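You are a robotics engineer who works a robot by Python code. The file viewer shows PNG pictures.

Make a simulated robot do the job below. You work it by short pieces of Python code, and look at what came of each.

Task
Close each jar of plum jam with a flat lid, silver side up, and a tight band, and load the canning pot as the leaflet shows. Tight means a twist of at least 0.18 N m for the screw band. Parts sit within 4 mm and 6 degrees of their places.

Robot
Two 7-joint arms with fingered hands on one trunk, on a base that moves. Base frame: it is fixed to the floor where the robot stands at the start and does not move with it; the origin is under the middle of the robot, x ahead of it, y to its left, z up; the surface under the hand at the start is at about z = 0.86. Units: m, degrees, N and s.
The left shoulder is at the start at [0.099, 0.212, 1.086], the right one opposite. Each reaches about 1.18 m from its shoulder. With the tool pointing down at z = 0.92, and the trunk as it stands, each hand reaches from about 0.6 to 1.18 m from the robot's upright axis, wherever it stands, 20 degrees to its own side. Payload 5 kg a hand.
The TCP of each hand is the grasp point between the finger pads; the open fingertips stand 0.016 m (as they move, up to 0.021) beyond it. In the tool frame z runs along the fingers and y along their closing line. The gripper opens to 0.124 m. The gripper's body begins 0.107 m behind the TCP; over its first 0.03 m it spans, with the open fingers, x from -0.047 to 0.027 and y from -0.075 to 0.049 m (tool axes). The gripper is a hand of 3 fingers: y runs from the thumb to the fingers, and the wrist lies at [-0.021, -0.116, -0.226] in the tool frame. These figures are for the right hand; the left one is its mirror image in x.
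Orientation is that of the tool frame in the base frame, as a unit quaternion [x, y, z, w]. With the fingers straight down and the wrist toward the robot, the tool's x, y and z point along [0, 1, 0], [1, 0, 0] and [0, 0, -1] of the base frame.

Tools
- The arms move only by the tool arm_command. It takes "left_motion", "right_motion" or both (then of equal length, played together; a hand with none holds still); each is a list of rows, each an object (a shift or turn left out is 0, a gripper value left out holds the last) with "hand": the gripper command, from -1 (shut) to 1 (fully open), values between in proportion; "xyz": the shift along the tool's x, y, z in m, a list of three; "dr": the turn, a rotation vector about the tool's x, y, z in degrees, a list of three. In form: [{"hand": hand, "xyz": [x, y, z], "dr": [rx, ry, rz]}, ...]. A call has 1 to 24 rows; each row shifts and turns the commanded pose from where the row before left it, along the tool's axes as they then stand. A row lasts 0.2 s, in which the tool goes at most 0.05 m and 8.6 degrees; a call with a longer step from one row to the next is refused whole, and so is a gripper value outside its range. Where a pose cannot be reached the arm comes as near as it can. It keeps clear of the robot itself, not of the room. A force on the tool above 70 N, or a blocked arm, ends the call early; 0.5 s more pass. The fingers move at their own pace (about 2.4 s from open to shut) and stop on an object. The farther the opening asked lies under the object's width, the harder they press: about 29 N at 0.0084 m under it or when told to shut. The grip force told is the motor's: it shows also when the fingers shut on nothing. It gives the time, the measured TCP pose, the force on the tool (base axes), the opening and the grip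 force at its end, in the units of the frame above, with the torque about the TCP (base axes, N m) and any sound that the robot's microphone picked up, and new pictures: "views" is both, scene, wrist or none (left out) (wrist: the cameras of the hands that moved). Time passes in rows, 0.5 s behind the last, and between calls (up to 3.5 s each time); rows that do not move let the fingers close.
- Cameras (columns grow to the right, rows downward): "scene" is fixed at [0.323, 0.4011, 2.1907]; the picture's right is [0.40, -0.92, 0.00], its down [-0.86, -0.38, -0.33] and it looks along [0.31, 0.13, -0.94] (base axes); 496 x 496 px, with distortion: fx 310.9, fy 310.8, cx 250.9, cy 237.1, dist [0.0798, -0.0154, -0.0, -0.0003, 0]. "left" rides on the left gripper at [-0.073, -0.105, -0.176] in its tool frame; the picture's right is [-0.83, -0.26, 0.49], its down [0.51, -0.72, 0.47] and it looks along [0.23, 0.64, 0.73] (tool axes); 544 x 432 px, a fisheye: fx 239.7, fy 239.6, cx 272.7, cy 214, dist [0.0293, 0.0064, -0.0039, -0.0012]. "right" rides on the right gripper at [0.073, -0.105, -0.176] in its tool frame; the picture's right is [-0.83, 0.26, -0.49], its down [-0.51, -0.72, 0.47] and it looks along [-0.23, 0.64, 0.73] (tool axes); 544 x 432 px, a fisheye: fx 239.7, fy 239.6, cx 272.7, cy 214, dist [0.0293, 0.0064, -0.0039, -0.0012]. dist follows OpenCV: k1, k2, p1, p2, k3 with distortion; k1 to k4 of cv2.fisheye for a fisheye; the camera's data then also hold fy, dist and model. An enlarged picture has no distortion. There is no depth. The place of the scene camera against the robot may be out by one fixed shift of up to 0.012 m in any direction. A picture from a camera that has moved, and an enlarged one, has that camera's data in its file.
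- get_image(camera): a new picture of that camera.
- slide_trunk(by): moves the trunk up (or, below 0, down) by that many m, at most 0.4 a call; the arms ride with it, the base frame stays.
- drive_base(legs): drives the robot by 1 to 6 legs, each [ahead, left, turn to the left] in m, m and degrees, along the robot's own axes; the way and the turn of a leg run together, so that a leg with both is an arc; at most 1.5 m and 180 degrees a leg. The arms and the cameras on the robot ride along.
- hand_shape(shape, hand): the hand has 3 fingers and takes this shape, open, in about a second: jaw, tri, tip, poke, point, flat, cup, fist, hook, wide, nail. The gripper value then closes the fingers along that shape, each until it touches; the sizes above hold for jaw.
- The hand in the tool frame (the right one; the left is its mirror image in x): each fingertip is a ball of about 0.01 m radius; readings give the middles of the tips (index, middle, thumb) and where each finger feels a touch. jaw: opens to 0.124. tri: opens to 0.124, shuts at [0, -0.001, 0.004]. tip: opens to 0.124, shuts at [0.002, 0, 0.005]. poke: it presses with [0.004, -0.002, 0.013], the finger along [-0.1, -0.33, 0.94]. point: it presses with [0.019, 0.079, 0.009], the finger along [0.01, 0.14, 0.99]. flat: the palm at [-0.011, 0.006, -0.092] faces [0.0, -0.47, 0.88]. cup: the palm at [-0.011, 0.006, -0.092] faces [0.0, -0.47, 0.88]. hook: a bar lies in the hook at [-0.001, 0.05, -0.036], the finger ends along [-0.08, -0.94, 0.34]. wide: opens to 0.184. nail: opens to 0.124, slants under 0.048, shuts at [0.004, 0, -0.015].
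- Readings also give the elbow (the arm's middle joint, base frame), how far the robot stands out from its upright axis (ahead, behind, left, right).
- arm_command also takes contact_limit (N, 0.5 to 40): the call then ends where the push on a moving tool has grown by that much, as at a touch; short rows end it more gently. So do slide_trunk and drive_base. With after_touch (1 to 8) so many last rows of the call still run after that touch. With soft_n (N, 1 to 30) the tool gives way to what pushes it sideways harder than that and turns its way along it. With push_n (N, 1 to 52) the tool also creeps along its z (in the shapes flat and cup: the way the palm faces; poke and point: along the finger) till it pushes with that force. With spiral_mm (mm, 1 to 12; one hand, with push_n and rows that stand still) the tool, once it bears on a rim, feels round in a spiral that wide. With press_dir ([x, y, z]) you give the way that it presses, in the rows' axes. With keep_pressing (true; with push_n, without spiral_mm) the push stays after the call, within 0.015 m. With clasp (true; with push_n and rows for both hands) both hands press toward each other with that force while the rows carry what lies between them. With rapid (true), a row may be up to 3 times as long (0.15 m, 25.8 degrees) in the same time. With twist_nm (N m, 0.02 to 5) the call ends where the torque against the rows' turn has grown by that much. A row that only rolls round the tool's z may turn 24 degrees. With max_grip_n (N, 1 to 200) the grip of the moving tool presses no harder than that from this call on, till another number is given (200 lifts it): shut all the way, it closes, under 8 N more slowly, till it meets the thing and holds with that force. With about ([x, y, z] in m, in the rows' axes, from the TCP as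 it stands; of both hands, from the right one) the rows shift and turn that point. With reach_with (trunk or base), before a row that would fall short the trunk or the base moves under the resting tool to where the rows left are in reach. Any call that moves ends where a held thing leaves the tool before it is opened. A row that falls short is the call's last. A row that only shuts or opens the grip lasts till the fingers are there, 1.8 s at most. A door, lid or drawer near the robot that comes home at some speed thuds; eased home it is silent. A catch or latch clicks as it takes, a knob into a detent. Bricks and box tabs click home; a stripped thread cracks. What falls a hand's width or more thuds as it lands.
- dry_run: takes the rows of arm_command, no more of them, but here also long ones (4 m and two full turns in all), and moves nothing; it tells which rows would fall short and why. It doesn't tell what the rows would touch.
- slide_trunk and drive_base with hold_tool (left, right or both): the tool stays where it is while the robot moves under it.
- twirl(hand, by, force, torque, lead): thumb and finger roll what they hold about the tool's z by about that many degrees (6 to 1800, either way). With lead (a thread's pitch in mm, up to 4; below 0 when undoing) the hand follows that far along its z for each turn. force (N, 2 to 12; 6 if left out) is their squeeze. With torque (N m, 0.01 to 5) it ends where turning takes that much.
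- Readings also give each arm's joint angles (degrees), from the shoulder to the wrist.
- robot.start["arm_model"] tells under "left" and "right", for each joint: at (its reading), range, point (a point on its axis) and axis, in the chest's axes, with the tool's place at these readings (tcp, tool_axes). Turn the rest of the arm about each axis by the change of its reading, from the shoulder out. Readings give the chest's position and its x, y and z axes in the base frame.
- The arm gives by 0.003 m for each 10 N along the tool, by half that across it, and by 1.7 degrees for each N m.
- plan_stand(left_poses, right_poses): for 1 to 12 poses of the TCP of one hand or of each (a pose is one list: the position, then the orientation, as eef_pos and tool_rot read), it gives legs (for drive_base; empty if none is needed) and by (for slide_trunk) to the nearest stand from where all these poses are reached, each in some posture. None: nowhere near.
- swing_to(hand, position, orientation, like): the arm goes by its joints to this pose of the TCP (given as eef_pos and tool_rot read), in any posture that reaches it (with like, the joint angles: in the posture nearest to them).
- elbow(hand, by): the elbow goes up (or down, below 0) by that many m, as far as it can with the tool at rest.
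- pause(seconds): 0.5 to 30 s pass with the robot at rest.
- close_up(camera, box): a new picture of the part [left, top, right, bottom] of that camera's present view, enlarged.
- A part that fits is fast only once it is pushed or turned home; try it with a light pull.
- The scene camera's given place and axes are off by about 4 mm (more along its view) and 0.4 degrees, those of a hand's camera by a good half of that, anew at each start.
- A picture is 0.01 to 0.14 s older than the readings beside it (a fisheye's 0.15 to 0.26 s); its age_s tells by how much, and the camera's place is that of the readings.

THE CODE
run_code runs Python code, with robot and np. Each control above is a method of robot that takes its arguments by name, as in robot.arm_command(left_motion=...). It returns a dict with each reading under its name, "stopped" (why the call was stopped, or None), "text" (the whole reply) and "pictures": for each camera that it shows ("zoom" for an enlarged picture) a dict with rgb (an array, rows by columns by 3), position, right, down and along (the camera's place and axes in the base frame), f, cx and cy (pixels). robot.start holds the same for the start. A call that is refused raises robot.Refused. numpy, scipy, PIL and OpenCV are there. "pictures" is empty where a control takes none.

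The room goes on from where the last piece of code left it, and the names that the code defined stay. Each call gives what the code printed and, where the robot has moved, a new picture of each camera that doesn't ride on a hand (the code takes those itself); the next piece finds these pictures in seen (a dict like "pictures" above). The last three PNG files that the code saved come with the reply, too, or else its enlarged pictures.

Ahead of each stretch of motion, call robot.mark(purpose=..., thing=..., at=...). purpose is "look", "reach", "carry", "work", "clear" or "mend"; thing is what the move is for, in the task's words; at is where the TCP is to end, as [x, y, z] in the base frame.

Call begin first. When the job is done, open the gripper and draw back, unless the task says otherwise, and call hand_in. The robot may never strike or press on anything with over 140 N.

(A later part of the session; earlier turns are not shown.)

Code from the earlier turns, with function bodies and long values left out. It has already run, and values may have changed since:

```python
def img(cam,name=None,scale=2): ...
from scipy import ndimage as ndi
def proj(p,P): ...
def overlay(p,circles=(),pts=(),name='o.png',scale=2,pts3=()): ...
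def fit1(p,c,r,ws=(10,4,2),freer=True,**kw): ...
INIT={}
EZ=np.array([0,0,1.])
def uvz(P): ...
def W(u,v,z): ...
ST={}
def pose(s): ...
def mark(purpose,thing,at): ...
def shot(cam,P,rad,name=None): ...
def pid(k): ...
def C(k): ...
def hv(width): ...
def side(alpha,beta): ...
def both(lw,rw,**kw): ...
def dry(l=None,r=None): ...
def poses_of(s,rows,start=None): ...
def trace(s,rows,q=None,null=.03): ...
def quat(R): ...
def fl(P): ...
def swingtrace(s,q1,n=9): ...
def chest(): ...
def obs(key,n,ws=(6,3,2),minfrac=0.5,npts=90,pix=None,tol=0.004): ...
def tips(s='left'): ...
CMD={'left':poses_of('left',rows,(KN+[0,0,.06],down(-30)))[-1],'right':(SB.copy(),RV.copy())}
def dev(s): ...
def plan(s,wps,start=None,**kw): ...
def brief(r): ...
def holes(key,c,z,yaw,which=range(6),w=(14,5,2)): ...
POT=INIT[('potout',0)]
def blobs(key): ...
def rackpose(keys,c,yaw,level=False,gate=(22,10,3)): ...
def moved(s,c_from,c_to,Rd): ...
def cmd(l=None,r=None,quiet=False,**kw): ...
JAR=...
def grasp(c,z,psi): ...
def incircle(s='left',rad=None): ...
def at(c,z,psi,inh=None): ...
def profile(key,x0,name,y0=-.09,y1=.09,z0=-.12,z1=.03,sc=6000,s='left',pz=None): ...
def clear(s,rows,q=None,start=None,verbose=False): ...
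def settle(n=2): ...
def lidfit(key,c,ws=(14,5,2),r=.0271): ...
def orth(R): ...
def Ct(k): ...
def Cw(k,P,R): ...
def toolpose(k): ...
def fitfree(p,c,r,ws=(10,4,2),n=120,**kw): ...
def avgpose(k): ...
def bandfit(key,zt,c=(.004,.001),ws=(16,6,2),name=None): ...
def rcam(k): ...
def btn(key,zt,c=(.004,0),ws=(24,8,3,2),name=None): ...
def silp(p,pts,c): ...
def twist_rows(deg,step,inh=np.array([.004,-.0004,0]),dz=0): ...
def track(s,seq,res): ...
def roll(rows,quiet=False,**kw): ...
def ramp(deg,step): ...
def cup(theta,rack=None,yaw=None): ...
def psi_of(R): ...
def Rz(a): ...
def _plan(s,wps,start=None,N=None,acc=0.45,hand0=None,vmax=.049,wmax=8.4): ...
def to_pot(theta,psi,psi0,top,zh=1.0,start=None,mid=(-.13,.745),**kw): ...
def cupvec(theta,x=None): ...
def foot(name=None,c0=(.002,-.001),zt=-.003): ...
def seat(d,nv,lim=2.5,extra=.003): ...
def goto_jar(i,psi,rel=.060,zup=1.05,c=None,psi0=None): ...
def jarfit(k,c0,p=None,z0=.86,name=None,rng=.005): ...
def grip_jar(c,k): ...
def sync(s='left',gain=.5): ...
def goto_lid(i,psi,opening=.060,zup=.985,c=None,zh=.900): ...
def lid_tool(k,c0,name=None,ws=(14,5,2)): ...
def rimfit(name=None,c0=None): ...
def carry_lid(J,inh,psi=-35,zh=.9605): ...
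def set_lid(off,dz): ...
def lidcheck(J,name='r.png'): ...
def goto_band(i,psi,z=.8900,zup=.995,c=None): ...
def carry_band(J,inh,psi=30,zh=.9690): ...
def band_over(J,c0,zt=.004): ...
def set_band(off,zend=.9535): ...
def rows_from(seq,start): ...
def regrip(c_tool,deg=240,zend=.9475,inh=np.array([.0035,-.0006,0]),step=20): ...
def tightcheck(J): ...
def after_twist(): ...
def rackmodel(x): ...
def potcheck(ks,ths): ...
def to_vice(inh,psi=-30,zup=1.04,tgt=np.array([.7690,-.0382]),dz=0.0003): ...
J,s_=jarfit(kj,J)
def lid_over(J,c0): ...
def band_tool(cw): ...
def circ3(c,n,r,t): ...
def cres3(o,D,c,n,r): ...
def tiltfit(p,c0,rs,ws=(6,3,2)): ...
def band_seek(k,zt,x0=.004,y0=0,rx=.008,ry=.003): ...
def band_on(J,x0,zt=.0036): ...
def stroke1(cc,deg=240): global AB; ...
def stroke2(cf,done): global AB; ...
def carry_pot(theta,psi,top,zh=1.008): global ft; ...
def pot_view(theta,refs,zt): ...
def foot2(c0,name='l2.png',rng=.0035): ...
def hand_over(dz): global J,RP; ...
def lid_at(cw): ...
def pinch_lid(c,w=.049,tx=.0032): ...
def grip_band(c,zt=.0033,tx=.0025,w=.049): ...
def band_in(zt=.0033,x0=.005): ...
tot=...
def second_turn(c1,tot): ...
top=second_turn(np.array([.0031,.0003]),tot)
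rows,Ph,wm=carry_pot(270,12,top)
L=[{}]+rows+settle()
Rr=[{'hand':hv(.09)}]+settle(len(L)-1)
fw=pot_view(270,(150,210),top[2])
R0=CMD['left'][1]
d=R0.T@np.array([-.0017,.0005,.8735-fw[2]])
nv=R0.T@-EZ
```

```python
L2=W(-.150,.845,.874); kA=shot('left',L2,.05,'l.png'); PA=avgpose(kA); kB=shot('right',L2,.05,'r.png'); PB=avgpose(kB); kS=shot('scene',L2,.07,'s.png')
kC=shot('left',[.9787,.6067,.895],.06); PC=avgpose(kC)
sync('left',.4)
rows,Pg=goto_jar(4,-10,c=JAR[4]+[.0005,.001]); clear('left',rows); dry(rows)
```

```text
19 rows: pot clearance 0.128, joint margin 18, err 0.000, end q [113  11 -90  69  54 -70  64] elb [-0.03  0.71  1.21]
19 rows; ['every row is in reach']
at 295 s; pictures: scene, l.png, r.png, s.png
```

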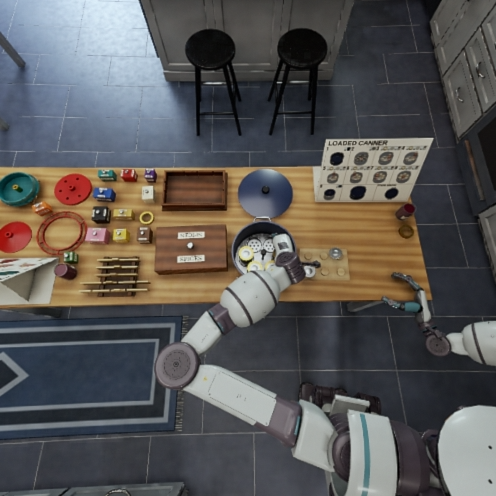

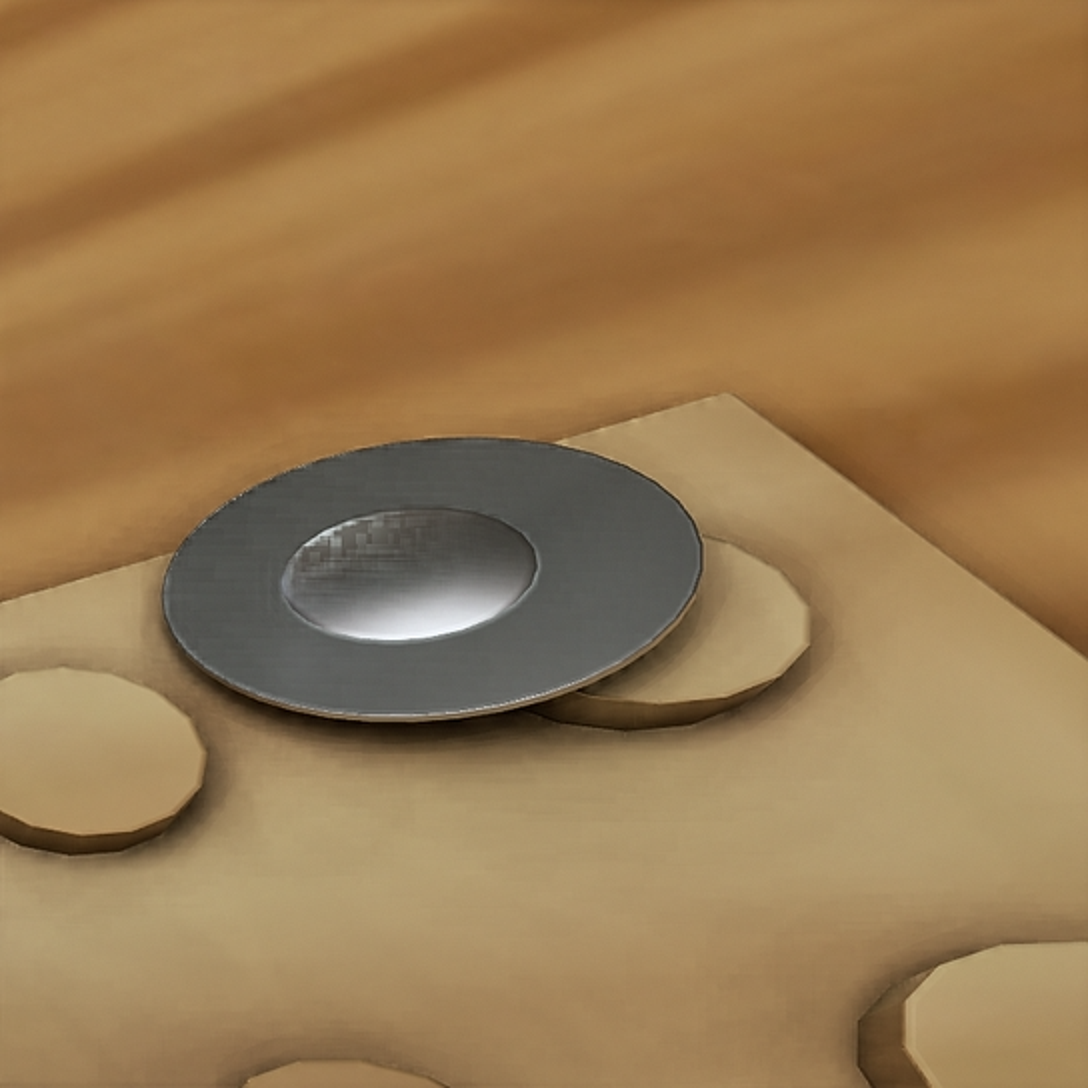

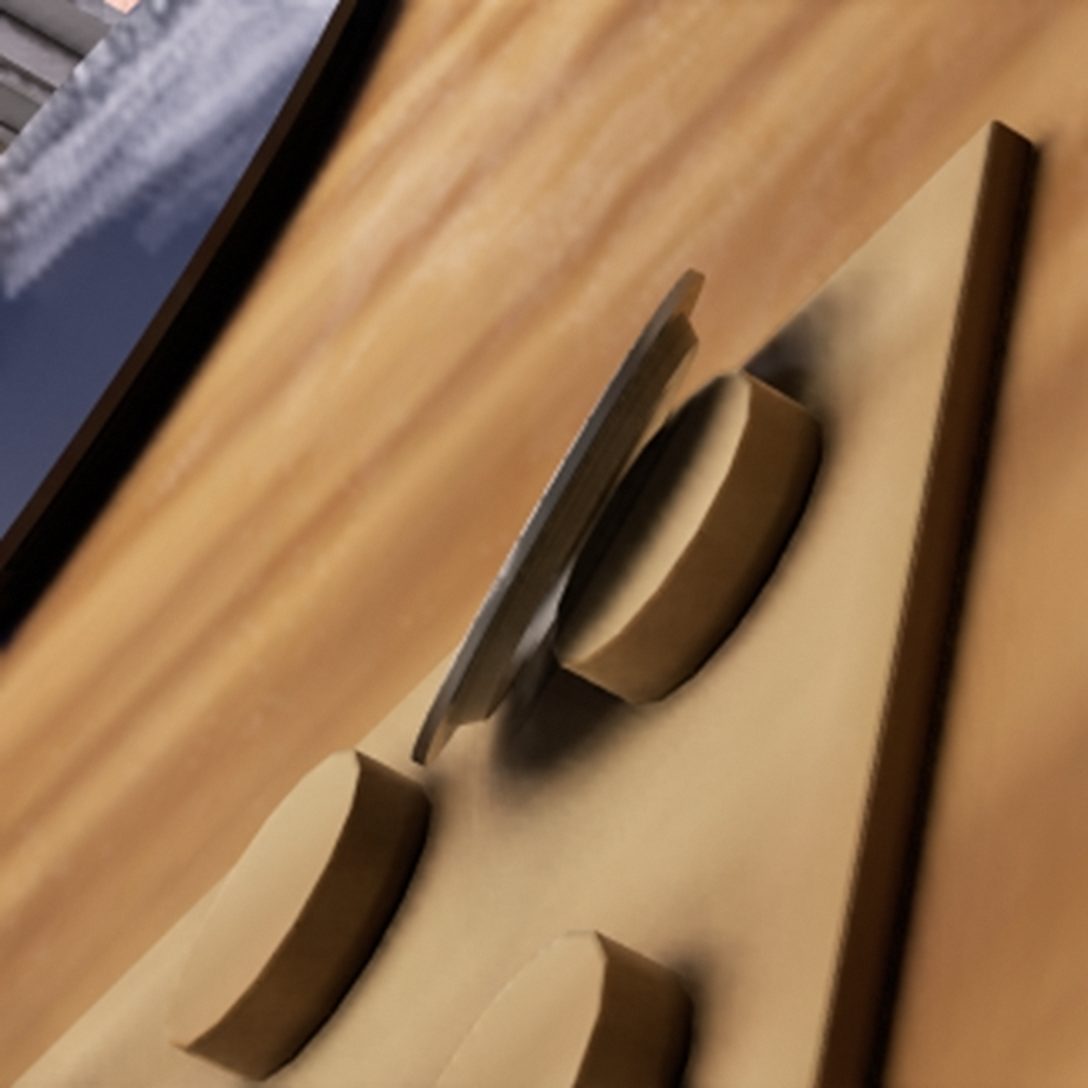

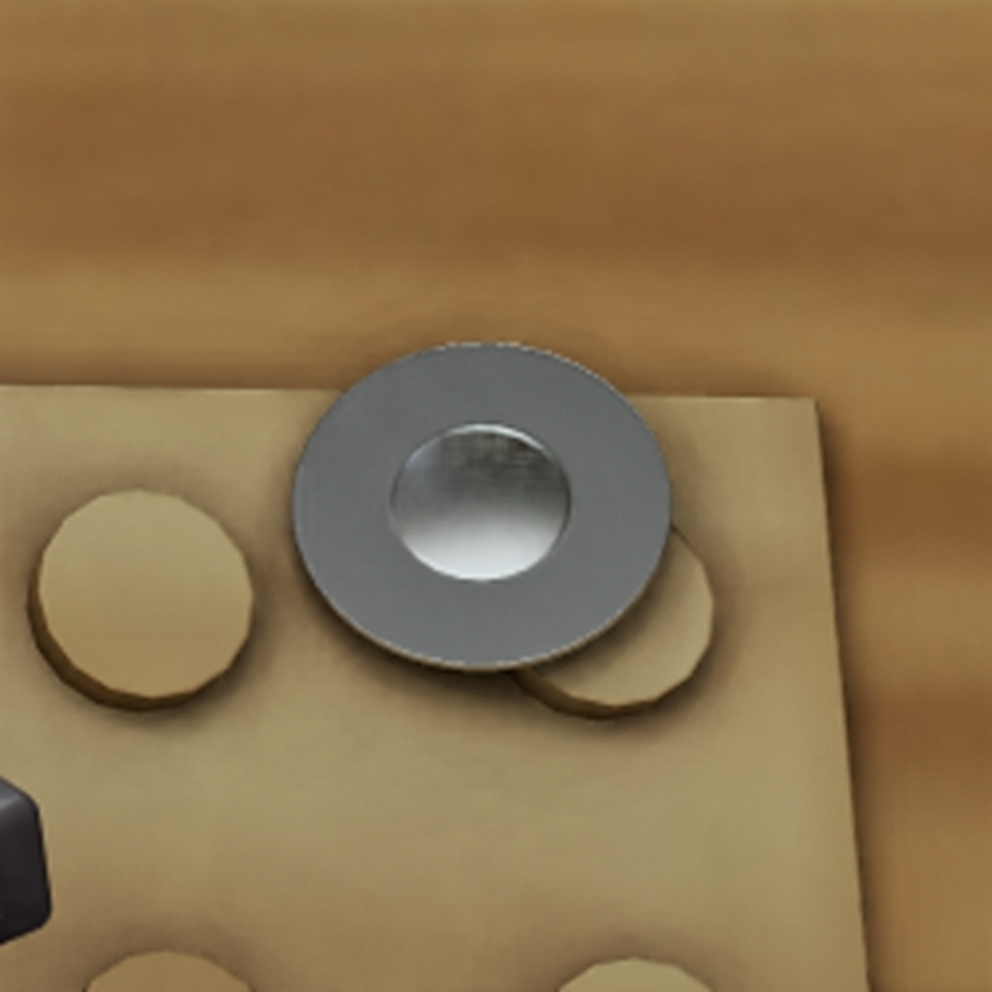

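```python
mark('reach','jar of plum jam',Pg)
r=cmd(rows+settle())
kj=shot('left',[*JAR[4],.91],.065); c,s_=jarfit(kj,JAR[4]+[.0,.001],name='l2.png'); P,R=toolpose(kj); print(c,s_,'in tool',(R.T@(np.r_[c,P[2]]-P)*1000).round(1))
ks=shot('scene',[*POT,.95],.16,'s.png'); potcheck(ks,(90,150,210,270))
```

```text
dev left [0.6 1.4 1.2] [-0.2   0.11 -0.01]
t 299.8 stopped: None
  l uvz [-0.469   1.0226  0.9662] psi -10.0 F [-0.5, 0.7, 0.4] T [0.01, -0.01, 0.02] w 0.0762 g 0.1 q [118  11 -98  69  60 -65  67] elb [-0.04  0.71  1.24]
  r uvz [-0.35    0.69    0.8952] psi -31.7 F [0.3, 0.0, 0.7] T [0.01, 0.01, 0.02] w 0.0895 g 0.1 q [-62 135  34 130 132  70  32] elb [-0.81  0.45  1.21]
   left_mean force : [0.02, 0.01, 0.14]
   right_mean force : [0.1, -0.07, 0.11]
   left joints allow a turn about the tool's z of : [100.0, -80.0]
[ 1.1251 -0.0021] 2.5425373803019307 in tool [5.  1.3 0. ]
['s_195'] rack [0.6767 0.4922 0.8735] tilt [0. 0.] yaw 53.79 n [14] rms 0.24
90 band r 30.29 88 0.21 vs cup [1.6 0.2] button vs band [ 0.1 -0.7]
150 band r 30.29 90 0.21 vs cup [0.4 0.5] button vs band [-0.3  0.8]
210 band r 30.28 89 0.21 vs cup [1.9 0.9] button vs band [-0.5  0.2]
270 band r 30.28 89 0.2 vs cup [-1.   1.5] button vs band [-0.3 -0.2]
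at 300 s; pictures: scene, l2.png, s.png
```

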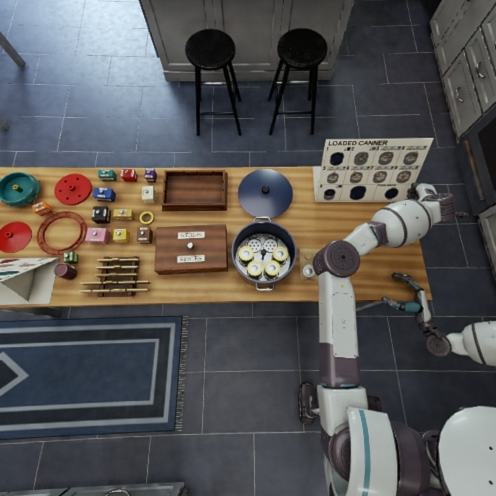

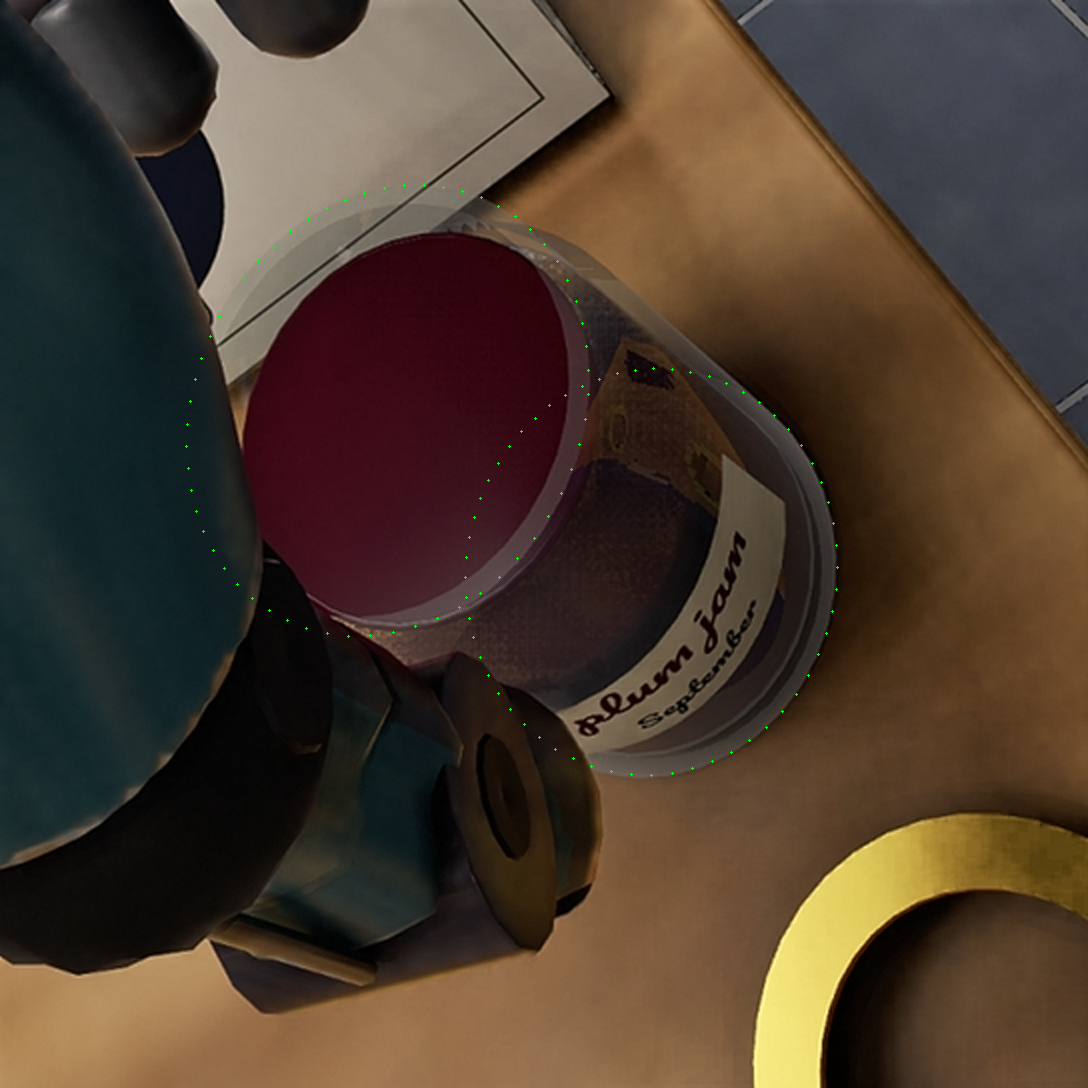

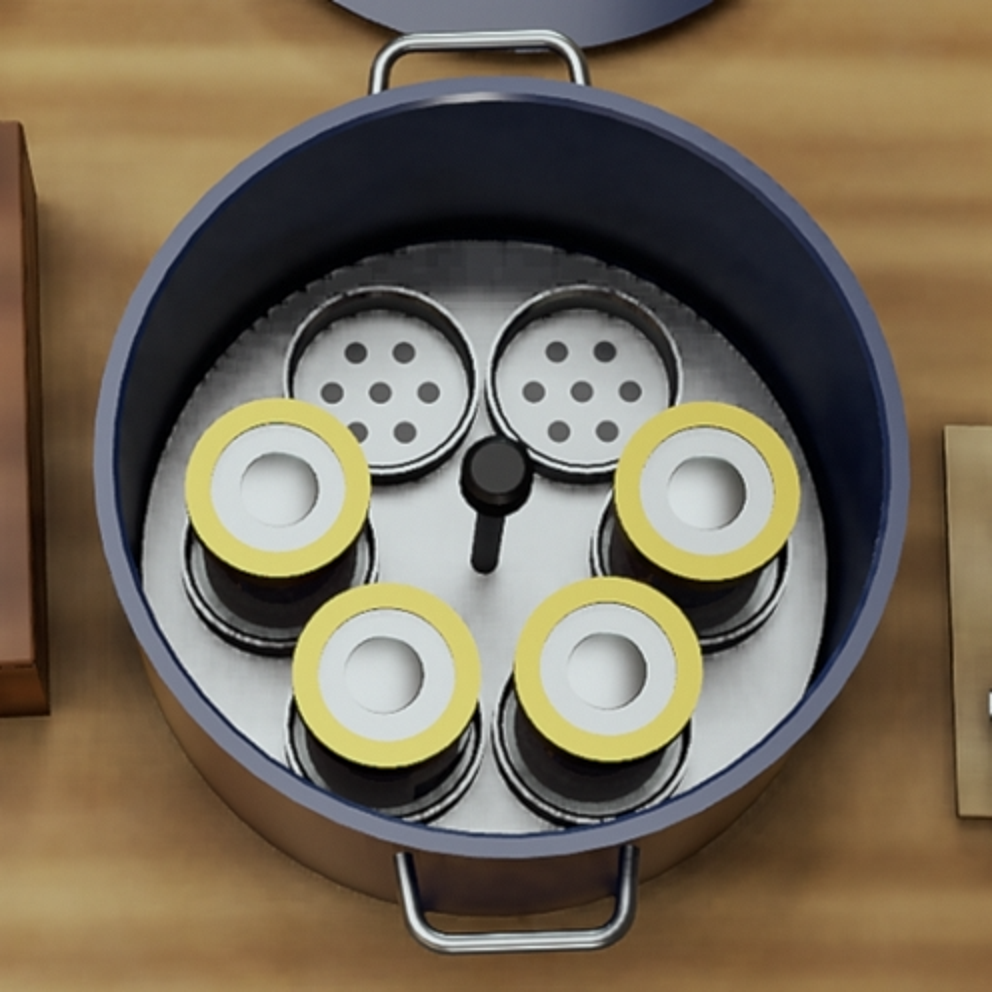

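```python
p=C(ks)
co,ro,eo,rms=fit1(p,[*POT,.995],.130,ws=(8,4,2),n=200); print('outer',co,ro,len(eo),rms)
ci,ri,ei,rms=fit1(p,[*POT,.995],.1225,ws=(5,3,2),n=200); print('inner',ci,ri,len(ei),rms)
cr_,rr,er,rms=fit1(p,[.677,.492,.8735],.119,ws=(6,3,2),n=200); print('rack disc',cr_,rr,len(er),rms)
ck,rk,ek,rms=fit1(p,[.677,.492,.986],.0105,ws=(6,3,2),n=60); print('knob',ck,rk,len(ek),rms)
overlay(p,[(co,ro),(ci,ri),(cr_,rr),(ck,rk)],pts=np.vstack([eo,ei,er,ek]),name='s.png',scale=3)
print(p['position'])
```

```text
outer [0.6793 0.4923 0.995 ] 0.12960866885535022 200 0.17561363183248946
inner [0.6802 0.4925 0.995 ] 0.12290690891198275 152 0.48848010016608046
rack disc [0.6752 0.4922 0.8735] 0.11974299389478994 138 0.4677871924290745
knob [0.6765 0.4919 0.986 ] 0.011618610845719812 44 0.3585935876642631
[0.3293 0.3993 2.186 ]
at 300 s; pictures: s.png
```

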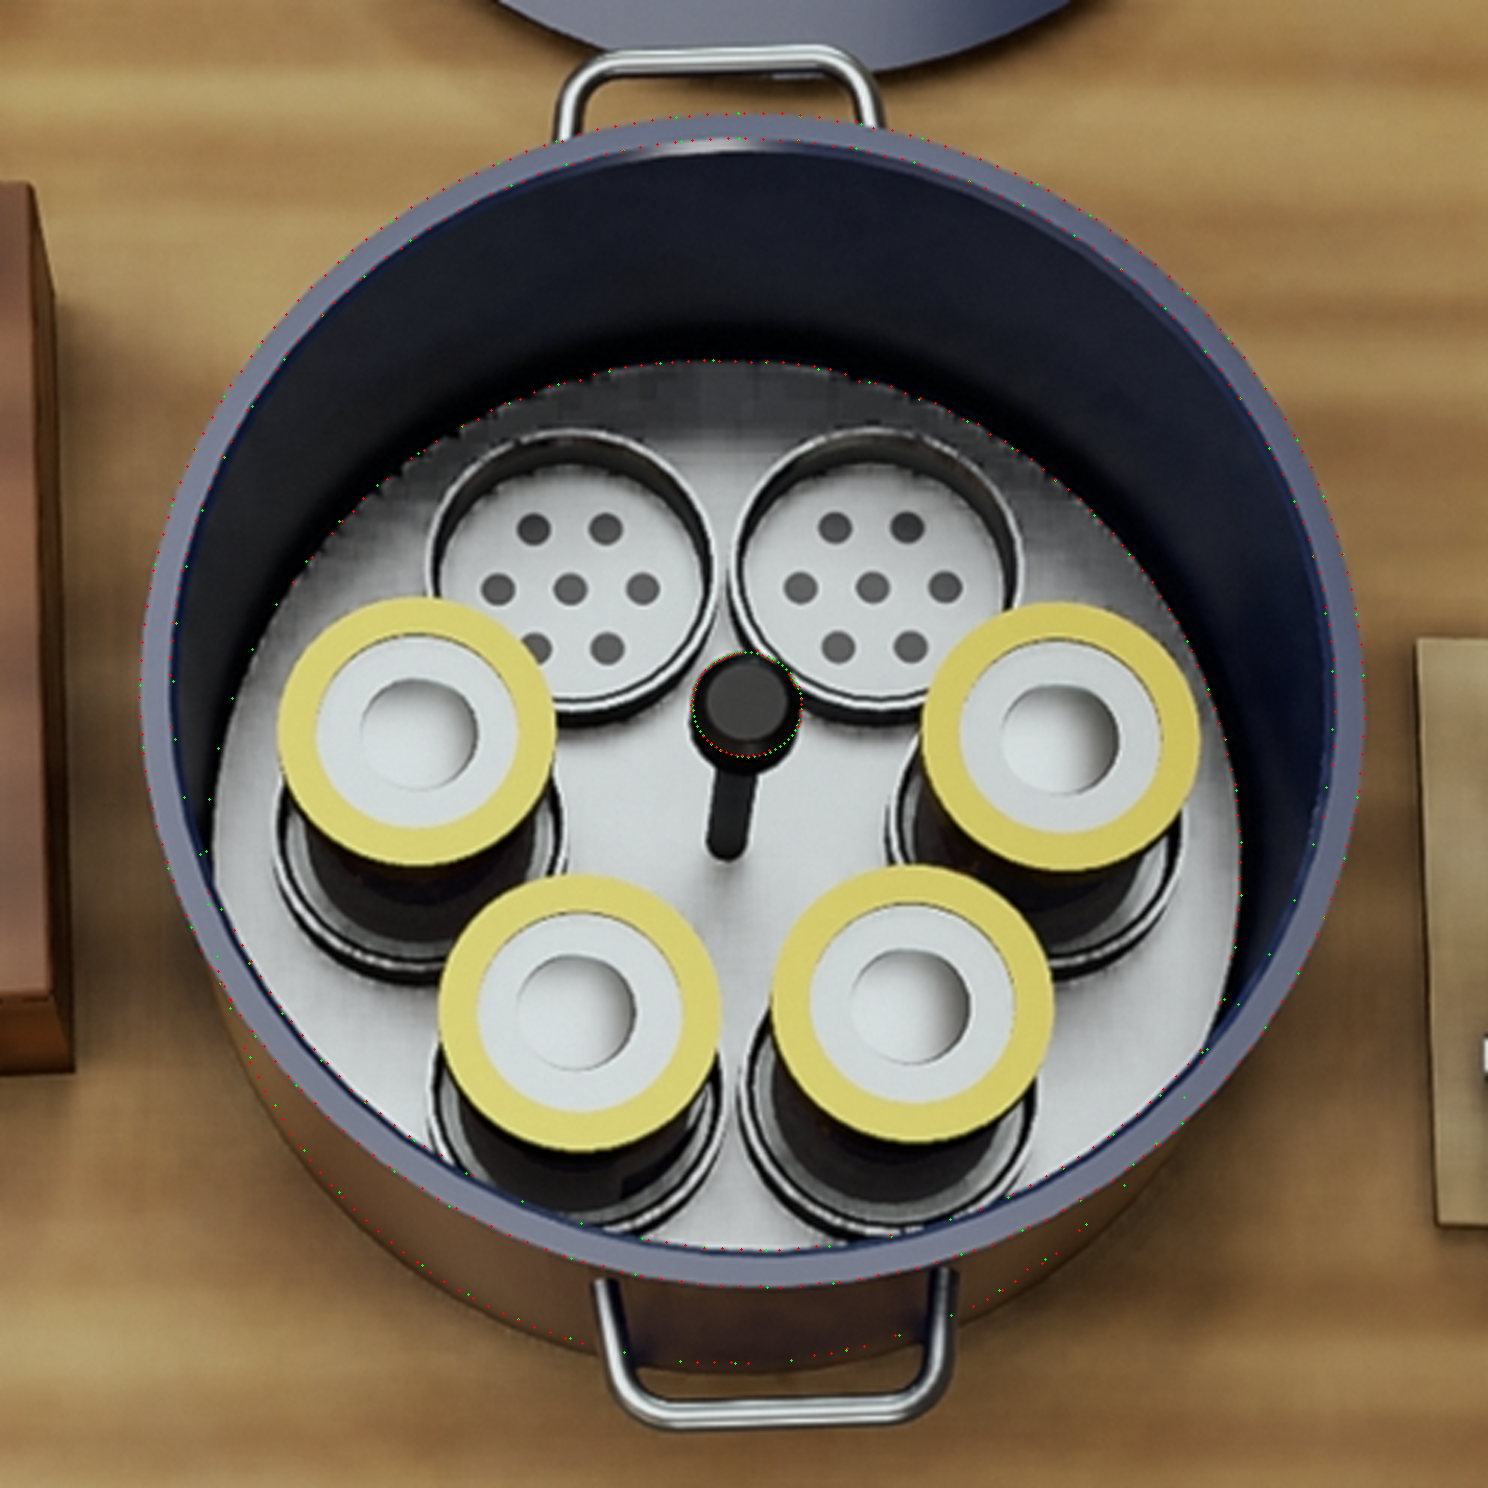

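```python
RACK=np.array([.6776,.4929]); RYAW=53.8
sync('left',.5)
r=grip_jar(c,kj)
kj=shot('left',[*JAR[4],.91],.06); c,s_=jarfit(kj,c); P,R=toolpose(kj); inh=R.T@(np.r_[c,P[2]]-P); print(c,s_,'in tool',(inh*1000).round(1))
assert ST['left_gripper_force']>20 and .04<ST['left_gripper_width']<.05 and np.linalg.norm(inh[:2]-[.004,0])<.004
sync('left',.5)
L,Pv=to_vice(inh,tgt=np.array([.7700,-.0368]),dz=-.0010); clear('left',L)
mark('carry','jar of plum jam to the right hand that holds it for closing',Pv)
r=cmd(L+settle())
kj=shot('left',[*J,.91],.075); c,s_=jarfit(kj,J,name='l2.png'); print(c,s_)
```

```text
dev left [ 0.4  0.8 -1.2] [ 0. -0. -0.]
t 302.9 stopped: None
  l uvz [-0.4678  1.0239  0.9382] psi -10.0 F [0.9, -0.9, -0.2] T [0.0, 0.06, 0.02] w 0.0448 g 29.0 q [117  11 -98  69  58 -64  68] elb [-0.04  0.71  1.22]
  r uvz [-0.3501  0.6901  0.8952] psi -31.7 F [0.1, 0.0, 0.4] T [-0.03, -0.02, 0.0] w 0.0895 g 0.0 q [-61 135  34 131 132  70  31] elb [-0.81  0.45  1.21]
   left_touch : [[-0.0078, 0.0262, 0.0048], [0.0115, 0.0254, 0.0056], [0.001, -0.0269, 0.0048]]
   left joints allow a turn about the tool's z of : [100.0, -80.0]
[ 1.1231 -0.0038] 2.311468751875759 in tool [ 1.6 -0.7  0. ]
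16 rows: pot clearance 0.129, joint margin 13, err 0.000, end q [113  35 -95 130  45 -79  80] elb [0.16 0.68 1.19]
 dev left [-0.6 -0.8  1.6] [-0.14 -0.05  0.02]
t 306.6 stopped: None
  l uvz [-0.3527  0.6856  0.9394] psi -30.0 F [-0.4, -0.9, 3.8] T [0.0, -0.04, 0.01] w 0.0424 g 29.2 q [ 119   34 -102  130   47  -75   84] elb [0.15 0.68 1.24]
  r uvz [-0.3507  0.6899  0.8951] psi -31.7 F [-0.2, 0.3, -0.2] T [0.02, -0.02, 0.0] w 0.0895 g 0.1 q [-61 135  34 131 132  69  31] elb [-0.81  0.45  1.21]
   left_mean force : [-0.13, -1.53, 3.94]
   left_touch : [[-0.0076, 0.0262, 0.0058], [0.0128, 0.0252, 0.0067], [-0.0003, -0.0269, 0.0048]]
   right_mean force : [0.02, 0.31, 0.06]
   left joints allow a turn about the tool's z of : [240.0, -90.0]
[ 0.7692 -0.0396] 2.3790305729485914
at 307 s; pictures: scene, l2.png
```

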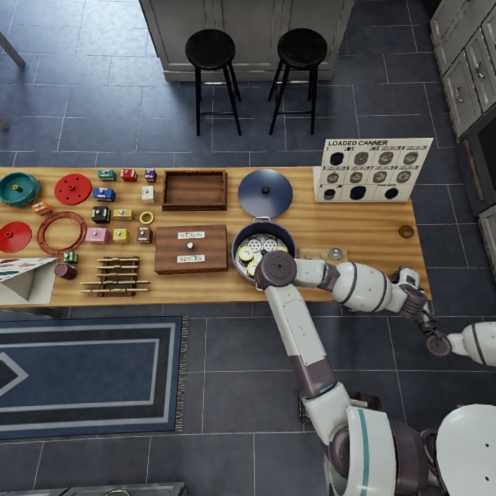

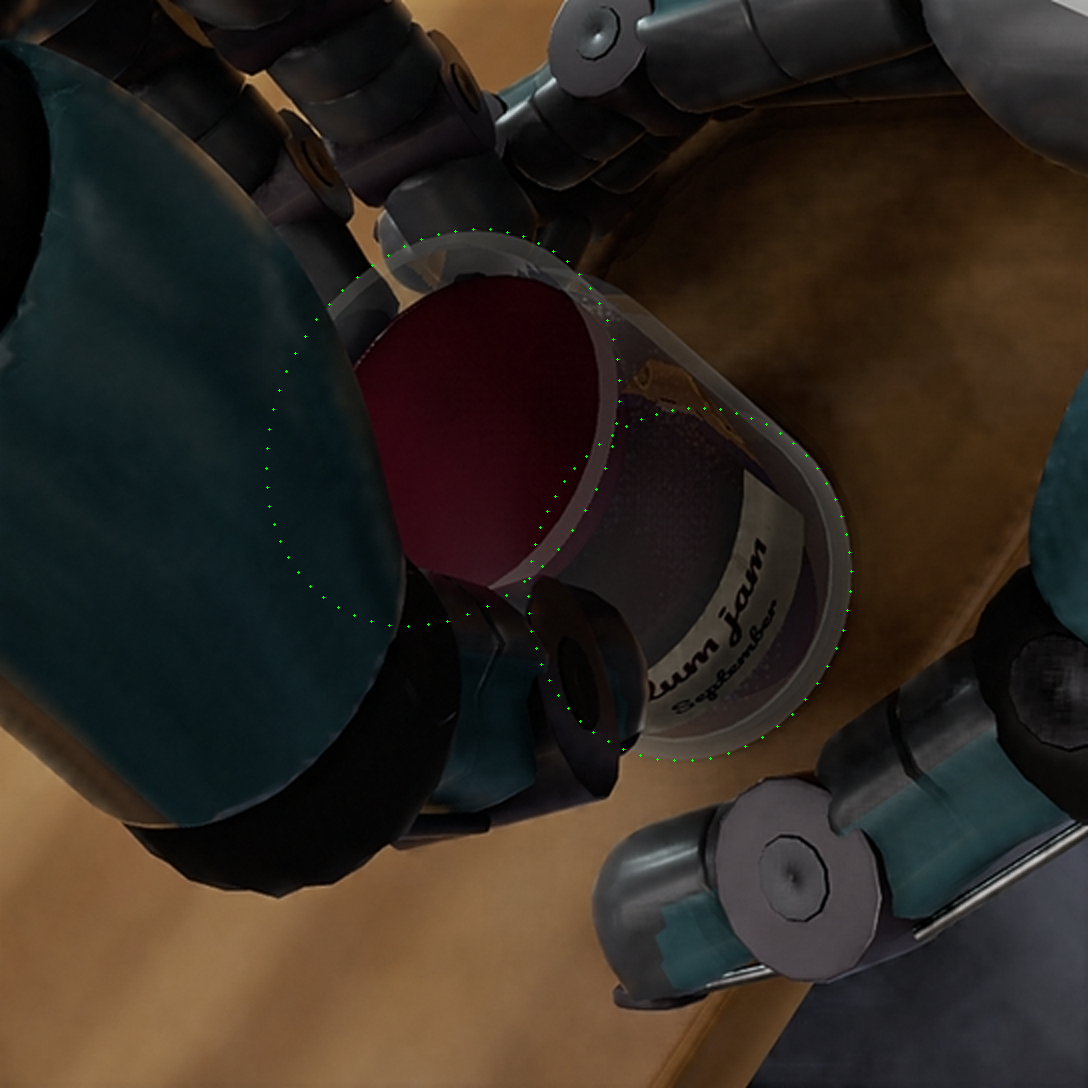

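```python
J=np.array([.769,-.0385])
hand_over(0)
rows,Pg=goto_lid(3,0,c=INIT[('lid',3)]+[.0015,.001]); clear('left',rows)
mark('reach','flat lid',Pg-[0,0,.016])
r=cmd(rows+settle())
c,b=lid_at(INIT[('lid',3)])
kr=rimfit('r.png',c0=J)
```

```text
dev left [-1.5 -2.2  2.2] [-0.03 -0.09  0.11]
 dev right [ 2.1 -0.5 -0.2] [ 0.    0.2  -0.14]
t 309.6 stopped: None
  l uvz [-0.3536  0.6842  0.94  ] psi -29.9 F [0.6, 0.8, 0.1] T [0.0, -0.02, -0.01] w 0.0751 g 0.0 q [ 119   34 -101  130   47  -75   84] elb [0.15 0.68 1.24]
  r uvz [-0.3495  0.6897  0.895 ] psi -31.8 F [-0.3, 1.7, -0.5] T [-0.05, 0.03, -0.01] w 0.0489 g 28.8 q [-61 135  34 131 132  69  31] elb [-0.81  0.45  1.21]
   left_mean force : [-0.18, -0.32, -0.34]
   right_mean force : [-0.1, 0.12, -0.11]
   right_touch : [[0.0073, 0.0232, 0.003], [-0.0163, 0.0255, 0.0028], [-0.0001, -0.0319, 0.0029]]
   left joints allow a turn about the tool's z of : [240.0, -90.0]
   right joints allow a turn about the tool's z of : [40.0, -360.0]
[ 0.7656 -0.0398] 2.33094847028767
11 rows: pot clearance 0.101, joint margin 7, err 0.000, end q [109  72 -97 134  41 -72  81] elb [0.39 0.48 1.2 ]
 dev left [-0.8 -0.1 -0.2] [ 0.1  -0.06  0.04]
t 312.4 stopped: None
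  l uvz [-0.0321  0.7636  0.8998] psi 0.0 F [-0.5, -0.1, 0.0] T [0.02, 0.02, -0.02] w 0.0601 g 0.1 q [ 117   72 -105  134   41  -70   83] elb [0.39 0.49 1.22]
  r uvz [-0.3497  0.6898  0.8951] psi -31.8 F [-0.4, 0.2, 0.7] T [-0.01, 0.03, 0.03] w 0.0454 g 29.1 q [-61 135  34 131 132  69  31] elb [-0.81  0.45  1.21]
   left_mean force : [0.35, -0.44, -0.17]
   right_mean force : [-0.62, 0.47, -0.25]
   right_touch : [[0.0084, 0.0234, 0.0023], [-0.0159, 0.0246, 0.0029], [-0.0007, -0.0305, 0.0008]]
   left joints allow a turn about the tool's z of : [240.0, -90.0]
rim [ 4.6  1.1 20.4] 66 0.5 free [ 4.5  0.8 19.9] | button [ 4.8  0.9 20.4] 107 0.5 free [ 5.6  1.9 22.4]
at 312 s; pictures: scene, l.png, r.png
```

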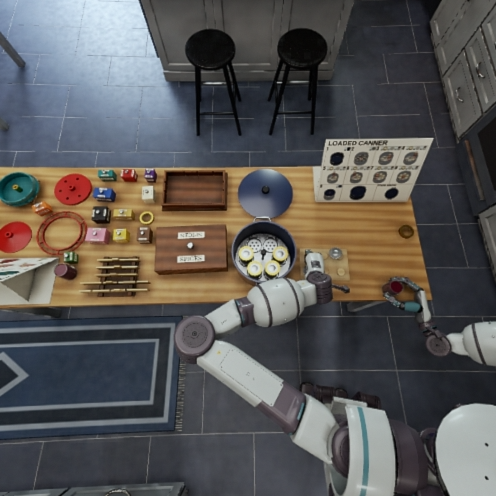

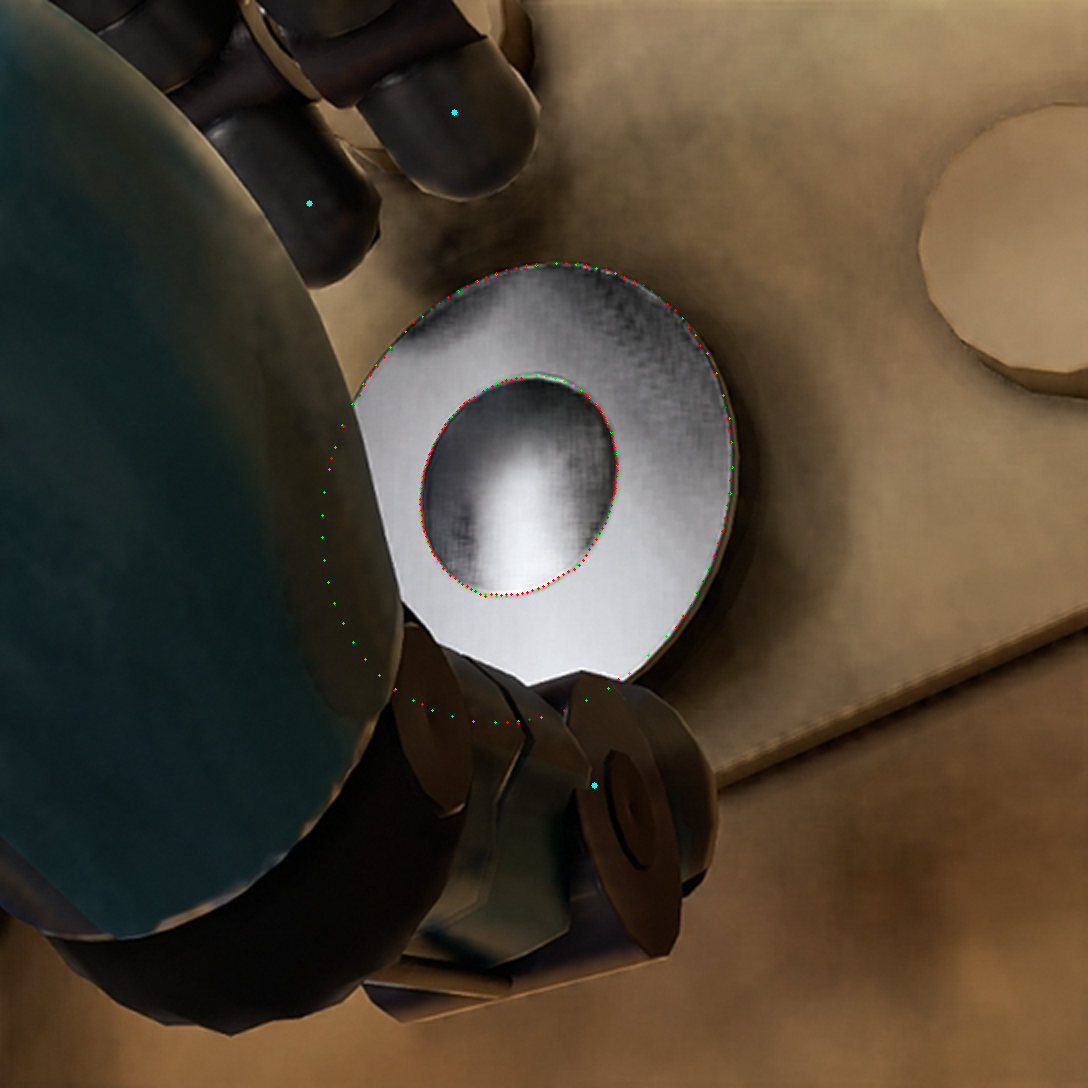

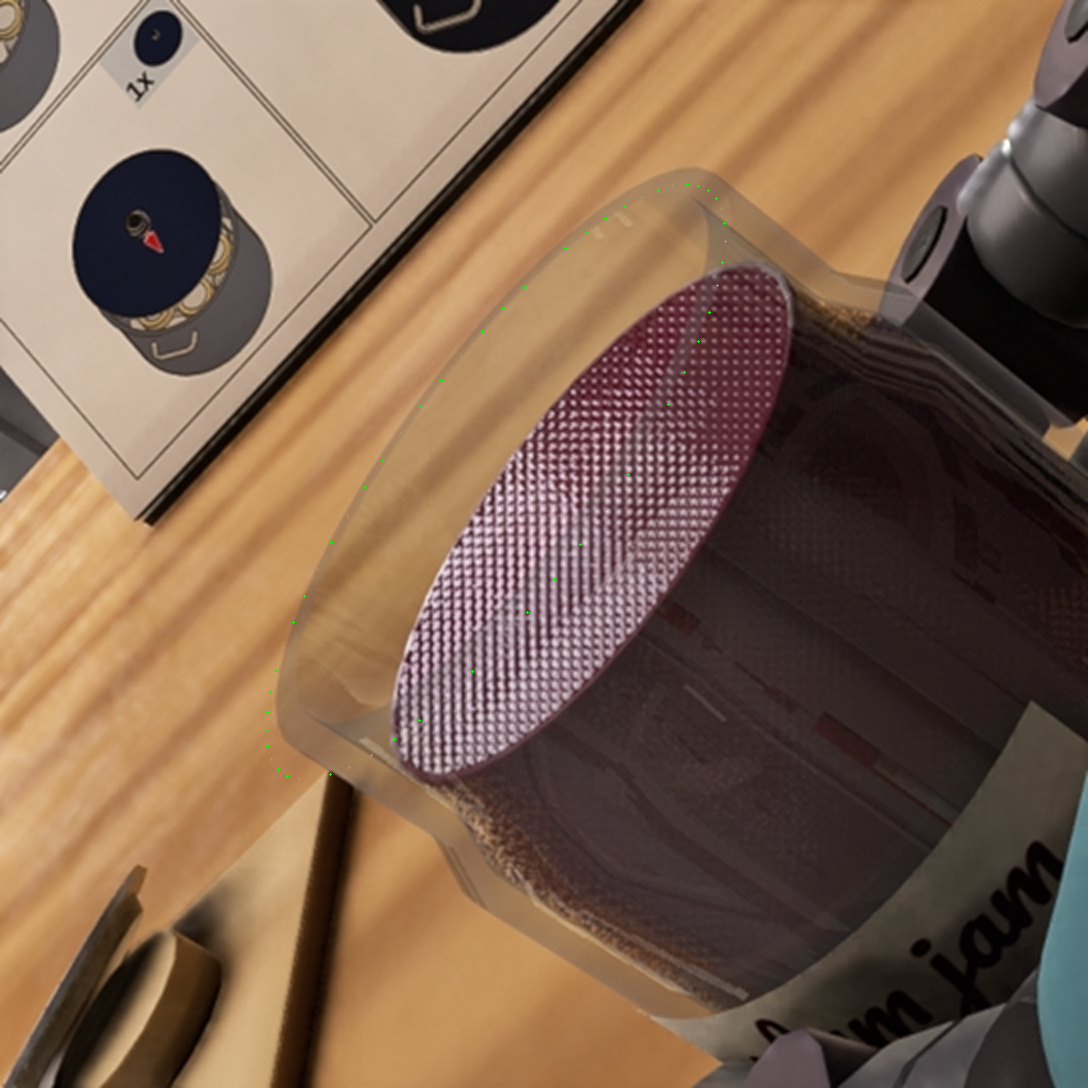

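```python
def rimgrid(k,c0,name='r.png'):
    p=rcam(k); im=ndi.gaussian_filter(p['rgb'].astype(float),(1,1,0)); G=np.minimum(np.sqrt(sum(ndi.sobel(im[...,c],a)**2 for c in range(3) for a in (0,1)))/8,1.5)
    o=p['position']; a0=np.arctan2(c0[1]-o[1],c0[0]-o[0]); t=a0+np.radians(np.linspace(-100,100,90)); M=np.c_[np.cos(t),np.sin(t),0*t]*.027+[0,0,.9445]; best=None
    for a in np.arange(-.005,.005,.0002):
        for b in np.arange(-.005,.005,.0002):
            q=proj(p,M+[c0[0]+a,c0[1]+b,0]); s=ndi.map_coordinates(G,[q[:,1],q[:,0]],order=1).mean()
            if best is None or s>best[0]: best=(s,c0[0]+a,c0[1]+b)
    c=np.array(best[1:]); overlay(p,[(np.r_[c,.9445],.027)],name=name); print('rim by right',c,round(best[0],2)); return c
Jr=rimgrid(kr,J+[.002,0],name='r2.png'); ks=shot('scene',[*J,.92],.06); Js,s_=jarfit(ks,Jr); print('scene',Js)
J=Jr
sync('left',.4)
r=pinch_lid([.0047,.001,.0204],w=.0487,tx=.0035)
kl=shot('left',pose('left')[0],.05); c,b=lid_tool(kl,[.004,0,.0046],'l.png'); print(ST['left_fingertips'])
```

```text
rim by right [ 0.7678 -0.0396] 1.5
scene [ 0.7675 -0.0413]
 dev left [0.  1.2 0.8] [ 0.06 -0.04  0.02]
t 315.3 stopped: None
  l uvz [-0.0304  0.7659  0.8848] psi 0.0 F [0.3, -0.1, 0.8] T [-0.01, -0.02, 0.0] w 0.0481 g 1.1 q [ 117   71 -108  133   40  -69   84] elb [0.39 0.49 1.22]
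  r uvz [-0.3499  0.6897  0.8951] psi -31.7 F [-0.3, 0.0, 0.0] T [-0.07, -0.07, -0.01] w 0.0455 g 29.1 q [-60 135  34 131 132  69  31] elb [-0.81  0.45  1.21]
   left_mean force : [-0.26, -0.1, 0.95]
   left_touch : [[-0.0072, 0.0254, 0.005], [0.0125, 0.0258, 0.0049], [0.0016, -0.0273, 0.0049]]
   right_mean force : [-0.49, 0.4, -0.15]
   right_touch : [[0.0076, 0.0228, 0.0038], [-0.0163, 0.025, 0.0031], [0.0001, -0.0311, 0.0021]]
   left joints allow a turn about the tool's z of : [240.0, -90.0]
rim [ 3.6 -0.8  4.6] 57 0.53 free [ 3.7 -0.6  5. ] | button [ 4.  -1.   4.6] 74 0.51 free [4.9 0.4 7. ]
[[-0.009, 0.0324, 0.0059], [0.0159, 0.0335, 0.0047], [0.0005, -0.0362, 0.0035]]
at 315 s; pictures: scene, r2.png, l.png
```

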